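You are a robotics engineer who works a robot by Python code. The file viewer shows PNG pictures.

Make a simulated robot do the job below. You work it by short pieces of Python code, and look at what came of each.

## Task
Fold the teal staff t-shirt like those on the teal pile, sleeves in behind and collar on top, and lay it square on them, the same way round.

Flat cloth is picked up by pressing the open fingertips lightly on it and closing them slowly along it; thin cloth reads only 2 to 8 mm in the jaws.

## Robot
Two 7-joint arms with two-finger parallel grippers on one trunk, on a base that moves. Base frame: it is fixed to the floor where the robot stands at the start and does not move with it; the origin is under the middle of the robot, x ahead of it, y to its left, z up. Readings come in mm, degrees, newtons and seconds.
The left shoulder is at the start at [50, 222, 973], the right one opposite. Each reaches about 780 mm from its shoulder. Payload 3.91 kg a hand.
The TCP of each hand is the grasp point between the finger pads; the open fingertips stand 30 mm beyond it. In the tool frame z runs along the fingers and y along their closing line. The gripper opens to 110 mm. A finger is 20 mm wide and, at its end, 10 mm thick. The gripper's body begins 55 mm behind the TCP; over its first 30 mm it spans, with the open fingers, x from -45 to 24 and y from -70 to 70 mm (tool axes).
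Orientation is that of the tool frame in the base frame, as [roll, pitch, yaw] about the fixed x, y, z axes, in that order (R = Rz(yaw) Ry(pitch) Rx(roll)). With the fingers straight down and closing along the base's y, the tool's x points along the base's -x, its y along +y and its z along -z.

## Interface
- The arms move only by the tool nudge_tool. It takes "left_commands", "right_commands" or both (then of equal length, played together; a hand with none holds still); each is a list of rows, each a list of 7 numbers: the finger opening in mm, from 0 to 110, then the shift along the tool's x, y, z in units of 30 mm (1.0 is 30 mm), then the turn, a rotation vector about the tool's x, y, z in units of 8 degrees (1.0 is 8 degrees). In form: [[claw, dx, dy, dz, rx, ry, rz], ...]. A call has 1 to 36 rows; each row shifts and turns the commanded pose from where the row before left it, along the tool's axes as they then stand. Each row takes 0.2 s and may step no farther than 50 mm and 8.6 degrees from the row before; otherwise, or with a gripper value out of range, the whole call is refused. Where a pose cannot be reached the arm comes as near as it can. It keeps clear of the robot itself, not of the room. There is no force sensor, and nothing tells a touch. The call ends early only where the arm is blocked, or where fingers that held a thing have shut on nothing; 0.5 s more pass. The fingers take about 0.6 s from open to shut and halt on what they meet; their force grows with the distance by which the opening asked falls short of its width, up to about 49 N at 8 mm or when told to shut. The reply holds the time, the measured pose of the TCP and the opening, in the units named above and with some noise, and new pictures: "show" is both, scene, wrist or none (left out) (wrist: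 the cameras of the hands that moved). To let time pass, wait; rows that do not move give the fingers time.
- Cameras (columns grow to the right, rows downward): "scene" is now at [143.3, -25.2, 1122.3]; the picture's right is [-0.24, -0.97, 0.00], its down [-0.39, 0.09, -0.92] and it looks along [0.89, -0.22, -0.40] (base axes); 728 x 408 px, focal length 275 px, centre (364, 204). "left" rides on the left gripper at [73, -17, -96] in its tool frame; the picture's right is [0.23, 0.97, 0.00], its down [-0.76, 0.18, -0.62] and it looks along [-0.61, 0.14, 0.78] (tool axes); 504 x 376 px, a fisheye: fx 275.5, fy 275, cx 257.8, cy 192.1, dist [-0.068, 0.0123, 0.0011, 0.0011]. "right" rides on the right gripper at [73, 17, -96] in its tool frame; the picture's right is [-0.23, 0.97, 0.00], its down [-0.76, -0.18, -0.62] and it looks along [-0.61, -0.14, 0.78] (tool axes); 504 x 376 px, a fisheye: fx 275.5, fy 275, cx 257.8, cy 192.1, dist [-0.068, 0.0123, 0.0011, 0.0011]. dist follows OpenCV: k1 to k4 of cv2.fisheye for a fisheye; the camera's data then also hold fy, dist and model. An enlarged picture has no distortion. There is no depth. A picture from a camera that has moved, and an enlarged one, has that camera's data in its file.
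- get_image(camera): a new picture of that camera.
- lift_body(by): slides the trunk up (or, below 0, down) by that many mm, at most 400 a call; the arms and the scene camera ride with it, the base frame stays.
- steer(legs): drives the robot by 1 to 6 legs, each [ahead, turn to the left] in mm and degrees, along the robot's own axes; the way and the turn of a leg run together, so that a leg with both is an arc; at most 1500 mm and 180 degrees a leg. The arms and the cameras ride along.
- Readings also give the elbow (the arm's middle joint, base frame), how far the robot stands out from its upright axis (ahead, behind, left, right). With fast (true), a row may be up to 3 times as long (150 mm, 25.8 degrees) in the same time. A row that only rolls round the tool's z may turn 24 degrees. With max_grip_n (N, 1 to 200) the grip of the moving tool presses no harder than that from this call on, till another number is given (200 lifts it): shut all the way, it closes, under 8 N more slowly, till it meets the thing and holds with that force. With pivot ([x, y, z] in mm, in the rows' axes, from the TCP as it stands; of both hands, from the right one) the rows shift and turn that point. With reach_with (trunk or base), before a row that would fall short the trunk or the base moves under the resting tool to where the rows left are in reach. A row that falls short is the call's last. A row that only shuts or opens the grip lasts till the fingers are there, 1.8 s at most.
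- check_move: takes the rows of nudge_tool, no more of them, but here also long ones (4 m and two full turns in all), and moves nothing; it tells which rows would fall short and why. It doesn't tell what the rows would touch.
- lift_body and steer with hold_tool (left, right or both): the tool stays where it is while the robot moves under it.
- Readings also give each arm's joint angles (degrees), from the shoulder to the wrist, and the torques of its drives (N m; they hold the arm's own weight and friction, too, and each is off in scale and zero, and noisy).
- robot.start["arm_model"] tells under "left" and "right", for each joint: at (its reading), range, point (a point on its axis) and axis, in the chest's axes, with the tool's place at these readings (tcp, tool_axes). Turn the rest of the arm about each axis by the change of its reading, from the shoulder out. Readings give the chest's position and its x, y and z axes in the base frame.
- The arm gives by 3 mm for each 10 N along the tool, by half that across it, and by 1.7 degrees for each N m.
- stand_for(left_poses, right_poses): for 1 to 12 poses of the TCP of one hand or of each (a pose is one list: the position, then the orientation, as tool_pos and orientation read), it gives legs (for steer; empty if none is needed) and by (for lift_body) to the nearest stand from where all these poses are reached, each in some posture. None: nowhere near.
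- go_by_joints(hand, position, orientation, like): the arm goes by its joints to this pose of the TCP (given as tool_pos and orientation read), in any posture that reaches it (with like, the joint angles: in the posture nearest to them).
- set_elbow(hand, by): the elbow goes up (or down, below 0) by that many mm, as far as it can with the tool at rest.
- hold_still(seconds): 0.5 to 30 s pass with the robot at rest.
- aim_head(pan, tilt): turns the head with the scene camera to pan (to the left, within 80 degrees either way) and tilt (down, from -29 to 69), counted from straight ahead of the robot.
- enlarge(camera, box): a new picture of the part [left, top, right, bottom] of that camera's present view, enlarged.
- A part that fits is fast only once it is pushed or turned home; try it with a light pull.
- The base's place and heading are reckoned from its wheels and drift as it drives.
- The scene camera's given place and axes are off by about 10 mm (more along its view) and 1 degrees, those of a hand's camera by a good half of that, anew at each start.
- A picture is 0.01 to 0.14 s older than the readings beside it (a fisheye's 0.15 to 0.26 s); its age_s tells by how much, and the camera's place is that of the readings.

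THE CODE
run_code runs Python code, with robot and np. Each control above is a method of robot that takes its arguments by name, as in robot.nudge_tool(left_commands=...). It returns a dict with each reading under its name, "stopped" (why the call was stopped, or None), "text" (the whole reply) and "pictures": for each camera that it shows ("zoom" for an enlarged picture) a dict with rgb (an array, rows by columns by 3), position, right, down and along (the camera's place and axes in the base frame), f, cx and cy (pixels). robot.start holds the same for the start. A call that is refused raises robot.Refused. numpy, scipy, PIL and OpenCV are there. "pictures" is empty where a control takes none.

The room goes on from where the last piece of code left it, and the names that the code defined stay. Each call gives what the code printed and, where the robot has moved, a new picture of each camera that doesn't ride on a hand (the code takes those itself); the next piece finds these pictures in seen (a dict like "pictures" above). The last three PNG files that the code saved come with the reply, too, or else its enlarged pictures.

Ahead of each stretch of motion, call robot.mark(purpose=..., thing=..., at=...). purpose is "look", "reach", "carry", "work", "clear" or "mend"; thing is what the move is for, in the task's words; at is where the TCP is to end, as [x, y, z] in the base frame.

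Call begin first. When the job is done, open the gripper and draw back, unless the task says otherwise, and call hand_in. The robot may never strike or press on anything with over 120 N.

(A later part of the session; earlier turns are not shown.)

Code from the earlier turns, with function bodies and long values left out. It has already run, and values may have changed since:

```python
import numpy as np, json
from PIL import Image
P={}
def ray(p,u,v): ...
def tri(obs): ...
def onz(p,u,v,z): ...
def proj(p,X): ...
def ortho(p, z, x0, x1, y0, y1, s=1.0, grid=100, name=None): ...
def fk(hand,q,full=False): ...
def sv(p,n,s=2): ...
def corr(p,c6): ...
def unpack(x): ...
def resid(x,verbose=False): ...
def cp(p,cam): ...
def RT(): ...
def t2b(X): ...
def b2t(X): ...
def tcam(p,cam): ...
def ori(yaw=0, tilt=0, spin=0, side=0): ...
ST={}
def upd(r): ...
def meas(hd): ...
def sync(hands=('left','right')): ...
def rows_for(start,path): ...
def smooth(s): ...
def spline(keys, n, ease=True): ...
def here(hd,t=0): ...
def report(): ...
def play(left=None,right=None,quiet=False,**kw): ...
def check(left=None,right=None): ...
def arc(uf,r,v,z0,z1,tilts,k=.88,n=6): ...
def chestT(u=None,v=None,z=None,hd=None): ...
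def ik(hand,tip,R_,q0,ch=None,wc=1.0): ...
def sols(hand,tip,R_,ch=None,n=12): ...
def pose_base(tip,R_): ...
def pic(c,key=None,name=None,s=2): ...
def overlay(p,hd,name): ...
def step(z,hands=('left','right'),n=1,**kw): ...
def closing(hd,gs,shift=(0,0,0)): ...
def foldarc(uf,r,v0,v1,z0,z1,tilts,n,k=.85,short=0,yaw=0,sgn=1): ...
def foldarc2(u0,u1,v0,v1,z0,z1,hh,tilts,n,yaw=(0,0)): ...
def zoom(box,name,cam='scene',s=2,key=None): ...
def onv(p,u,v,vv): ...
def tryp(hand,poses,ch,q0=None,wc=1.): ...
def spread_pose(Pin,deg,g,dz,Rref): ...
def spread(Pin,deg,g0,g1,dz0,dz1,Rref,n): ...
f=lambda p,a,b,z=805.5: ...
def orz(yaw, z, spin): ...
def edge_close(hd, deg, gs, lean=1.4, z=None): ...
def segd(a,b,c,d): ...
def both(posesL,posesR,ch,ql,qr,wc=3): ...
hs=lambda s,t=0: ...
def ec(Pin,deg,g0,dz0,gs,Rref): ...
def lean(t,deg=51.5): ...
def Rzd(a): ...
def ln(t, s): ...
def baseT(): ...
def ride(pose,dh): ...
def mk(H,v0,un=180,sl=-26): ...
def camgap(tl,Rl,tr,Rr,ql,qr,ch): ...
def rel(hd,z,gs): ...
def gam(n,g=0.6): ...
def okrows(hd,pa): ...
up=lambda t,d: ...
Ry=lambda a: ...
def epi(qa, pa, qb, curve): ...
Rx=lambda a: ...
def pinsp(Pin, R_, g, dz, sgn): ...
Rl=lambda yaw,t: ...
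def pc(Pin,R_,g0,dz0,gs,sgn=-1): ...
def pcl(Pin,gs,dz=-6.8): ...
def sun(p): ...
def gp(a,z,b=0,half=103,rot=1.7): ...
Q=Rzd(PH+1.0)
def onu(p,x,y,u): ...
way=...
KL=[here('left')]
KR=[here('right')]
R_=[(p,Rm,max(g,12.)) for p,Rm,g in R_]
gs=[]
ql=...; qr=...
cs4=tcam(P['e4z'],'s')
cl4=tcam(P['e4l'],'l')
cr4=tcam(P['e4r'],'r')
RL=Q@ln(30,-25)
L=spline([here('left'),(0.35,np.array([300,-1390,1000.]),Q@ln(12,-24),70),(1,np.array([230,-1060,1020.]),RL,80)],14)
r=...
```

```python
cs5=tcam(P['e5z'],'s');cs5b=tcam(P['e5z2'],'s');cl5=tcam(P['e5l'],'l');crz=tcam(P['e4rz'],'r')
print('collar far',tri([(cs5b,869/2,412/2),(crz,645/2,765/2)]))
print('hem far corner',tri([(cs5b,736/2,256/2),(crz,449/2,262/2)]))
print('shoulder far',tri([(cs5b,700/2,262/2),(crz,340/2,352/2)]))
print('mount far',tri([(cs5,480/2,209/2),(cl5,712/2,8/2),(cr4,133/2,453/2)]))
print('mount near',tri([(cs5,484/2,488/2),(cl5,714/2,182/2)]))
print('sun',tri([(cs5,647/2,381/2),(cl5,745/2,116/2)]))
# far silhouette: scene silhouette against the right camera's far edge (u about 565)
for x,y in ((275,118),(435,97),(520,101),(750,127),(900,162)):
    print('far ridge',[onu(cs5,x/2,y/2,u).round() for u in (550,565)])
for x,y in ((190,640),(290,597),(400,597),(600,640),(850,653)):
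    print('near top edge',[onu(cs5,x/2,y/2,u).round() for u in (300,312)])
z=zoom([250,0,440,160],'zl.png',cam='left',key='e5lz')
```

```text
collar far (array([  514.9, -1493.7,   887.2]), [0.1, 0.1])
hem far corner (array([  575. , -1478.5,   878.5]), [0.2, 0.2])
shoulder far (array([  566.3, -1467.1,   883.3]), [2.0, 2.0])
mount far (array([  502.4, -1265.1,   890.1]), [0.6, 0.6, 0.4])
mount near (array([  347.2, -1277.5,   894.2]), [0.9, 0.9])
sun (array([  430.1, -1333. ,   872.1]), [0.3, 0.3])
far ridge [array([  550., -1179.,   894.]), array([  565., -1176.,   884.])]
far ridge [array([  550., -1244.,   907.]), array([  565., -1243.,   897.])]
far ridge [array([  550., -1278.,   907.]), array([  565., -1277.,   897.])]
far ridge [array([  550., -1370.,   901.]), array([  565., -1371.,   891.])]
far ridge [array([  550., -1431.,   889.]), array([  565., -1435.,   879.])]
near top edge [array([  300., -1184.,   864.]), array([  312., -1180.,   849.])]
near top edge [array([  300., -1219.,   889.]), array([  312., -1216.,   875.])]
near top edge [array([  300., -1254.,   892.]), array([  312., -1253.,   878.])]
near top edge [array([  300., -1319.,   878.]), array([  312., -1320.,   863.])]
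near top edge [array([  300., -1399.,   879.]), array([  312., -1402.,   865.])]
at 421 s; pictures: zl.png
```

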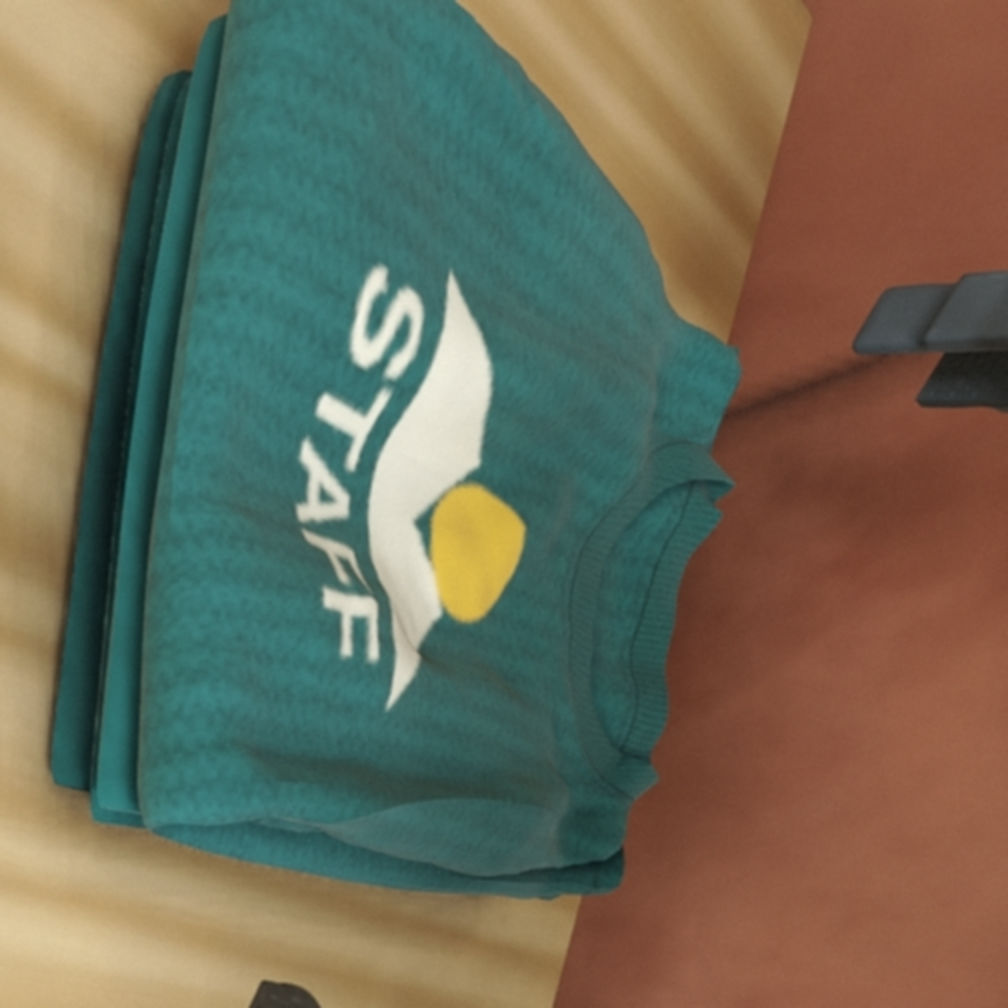

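```python
RR=Q@ln(30,15)
R_=spline([here('right'),(0.35,np.array([480,-1510,1005.]),Q@ln(25,3),70),(1,np.array([270,-1570,1030.]),RR,80)],10)
qr=np.array(ST['right_joint angles'])
for x in R_[1::2]:
    qr,e,m,el=ik('right',x[0],x[1],qr,chestT(),3);print(round(e,1),round(m),el.round())
print(okrows('right',R_))
r=check(None,R_)
if 'every row' in r['text'] and okrows('right',R_)[0]<50 and el[1]>-1880:
    robot.mark(purpose='clear',thing='teal staff t-shirt',at=pose_base(*R_[-1][:2])[0])
    r=play(None,R_)
    pic('right','e6r','r.png');pic('scene','e6')
    z=zoom([300,80,520,215],'z.png',key='e6z')
```

```text
0.0 47 [  179. -1630.  1189.]
0.0 46 [  142. -1692.  1197.]
0.0 44 [   84. -1749.  1190.]
0.0 26 [   10. -1789.  1182.]
0.1 15 [  -61. -1802.  1246.]
(np.float64(40.8), np.float64(2.2))
every row is in reach
left tip [  229.8 -1060.5  1020.8] err [-0.2 -0.5  0.8] 0.4 grip 80.6 q [85.8, 78.8, -84.5, 134.4, -100.9, 56.9, 58.7] tq [7.01, 0.1, 5.49, 0.48, -0.27, -0.53, -0.04] elb [ -73. -774. 1190.]
right tip [  269.3 -1569.6  1028.5] err [-0.7  0.4 -1.5] 0.2 grip 81.0 q [93.9, 91.5, -89.2, 129.6, -95.4, 62.0, 40.3] tq [5.48, -0.93, 7.55, -0.56, -0.07, -0.44, -0.12] elb [  -60. -1806.  1195.]
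t 423.3 stopped None chest [ -161.3 -1292.4  1193.5] head [0.0, 55.1] heading 4.2
at 423 s; pictures: scene, r.png, z.png
```

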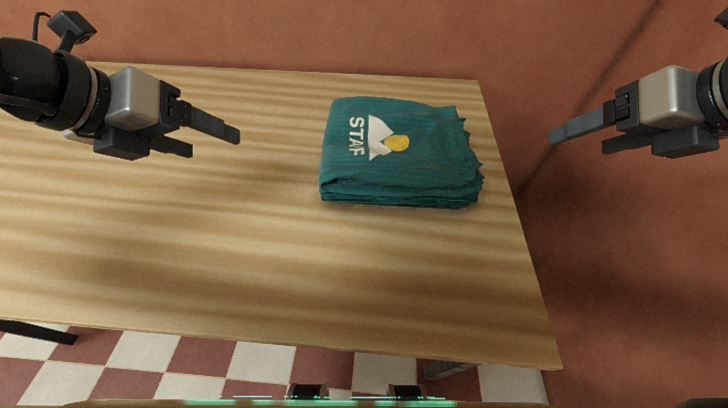

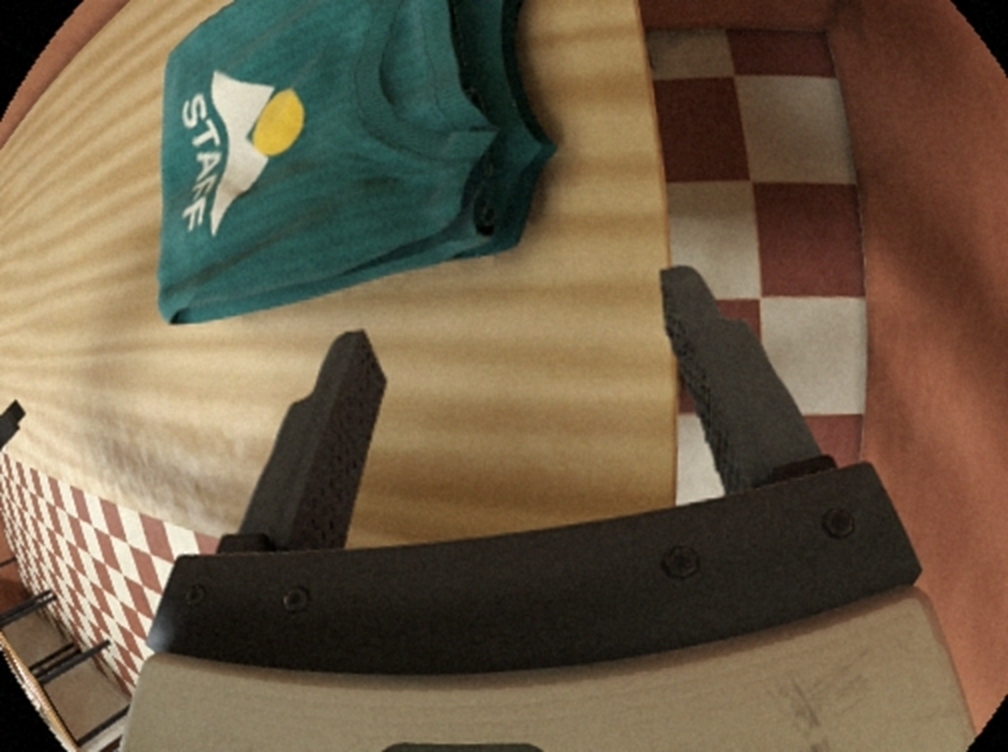

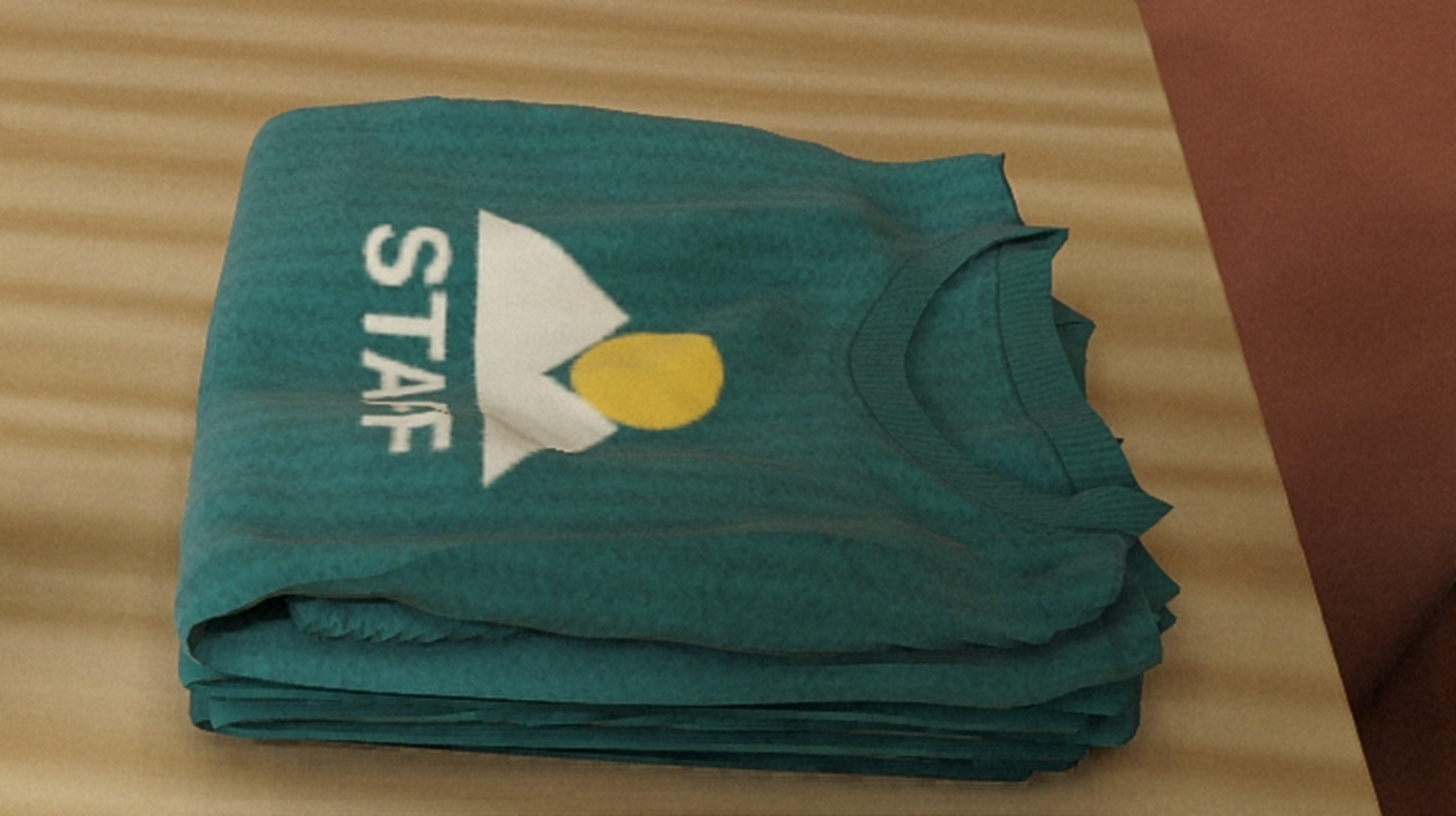

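```python
z=zoom([150,0,300,150],'zr.png',cam='right',key='e6rz')
a=P['e5z']['rgb'].astype(float);b=P['e6z']['rgb'].astype(float)
print(sun(P['e5z']),sun(P['e6z']))
```

```text
(array([333.82393755, 195.73460538]), array([ 298,  174,   61,   38, 1153], dtype=int32)) (array([333.91433566, 195.68444056]), array([ 299,  172,   60,   40, 1144], dtype=int32))
at 423 s; pictures: zr.png
```

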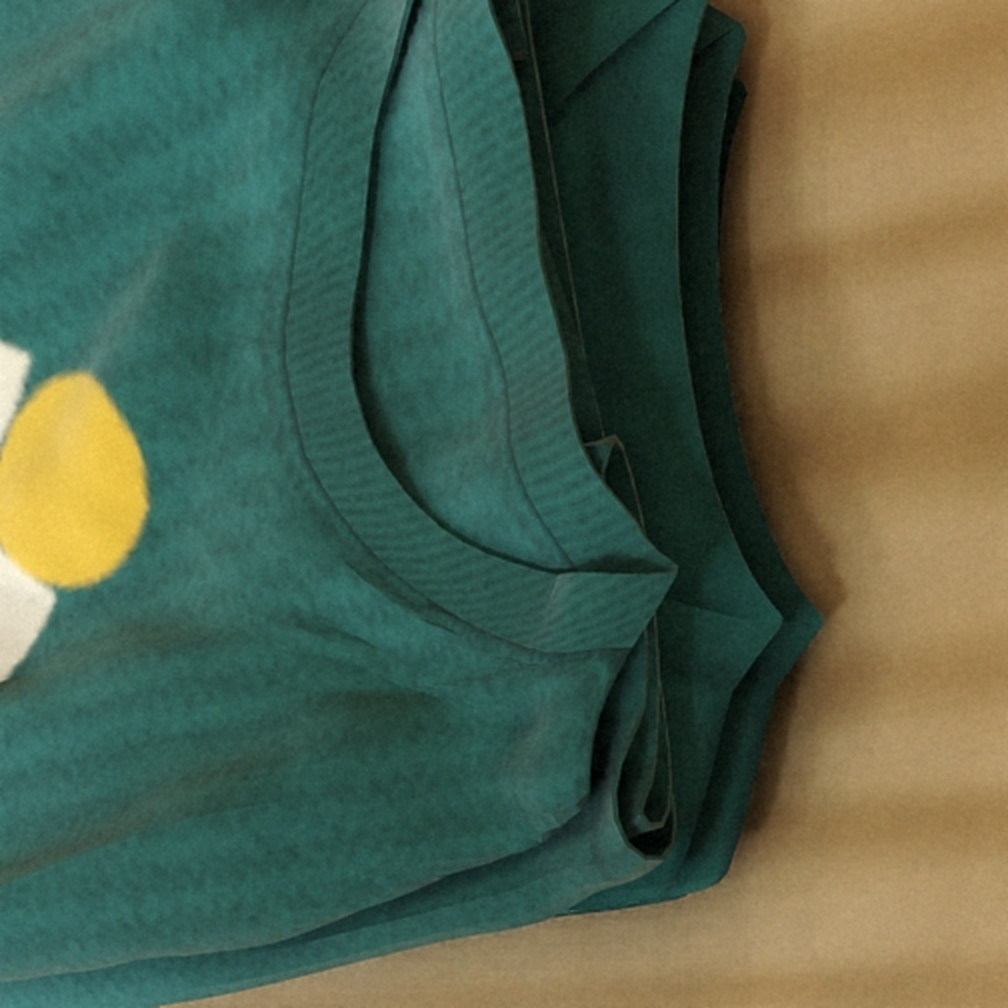

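Request:
hand_in()

```text
Handed in.
```

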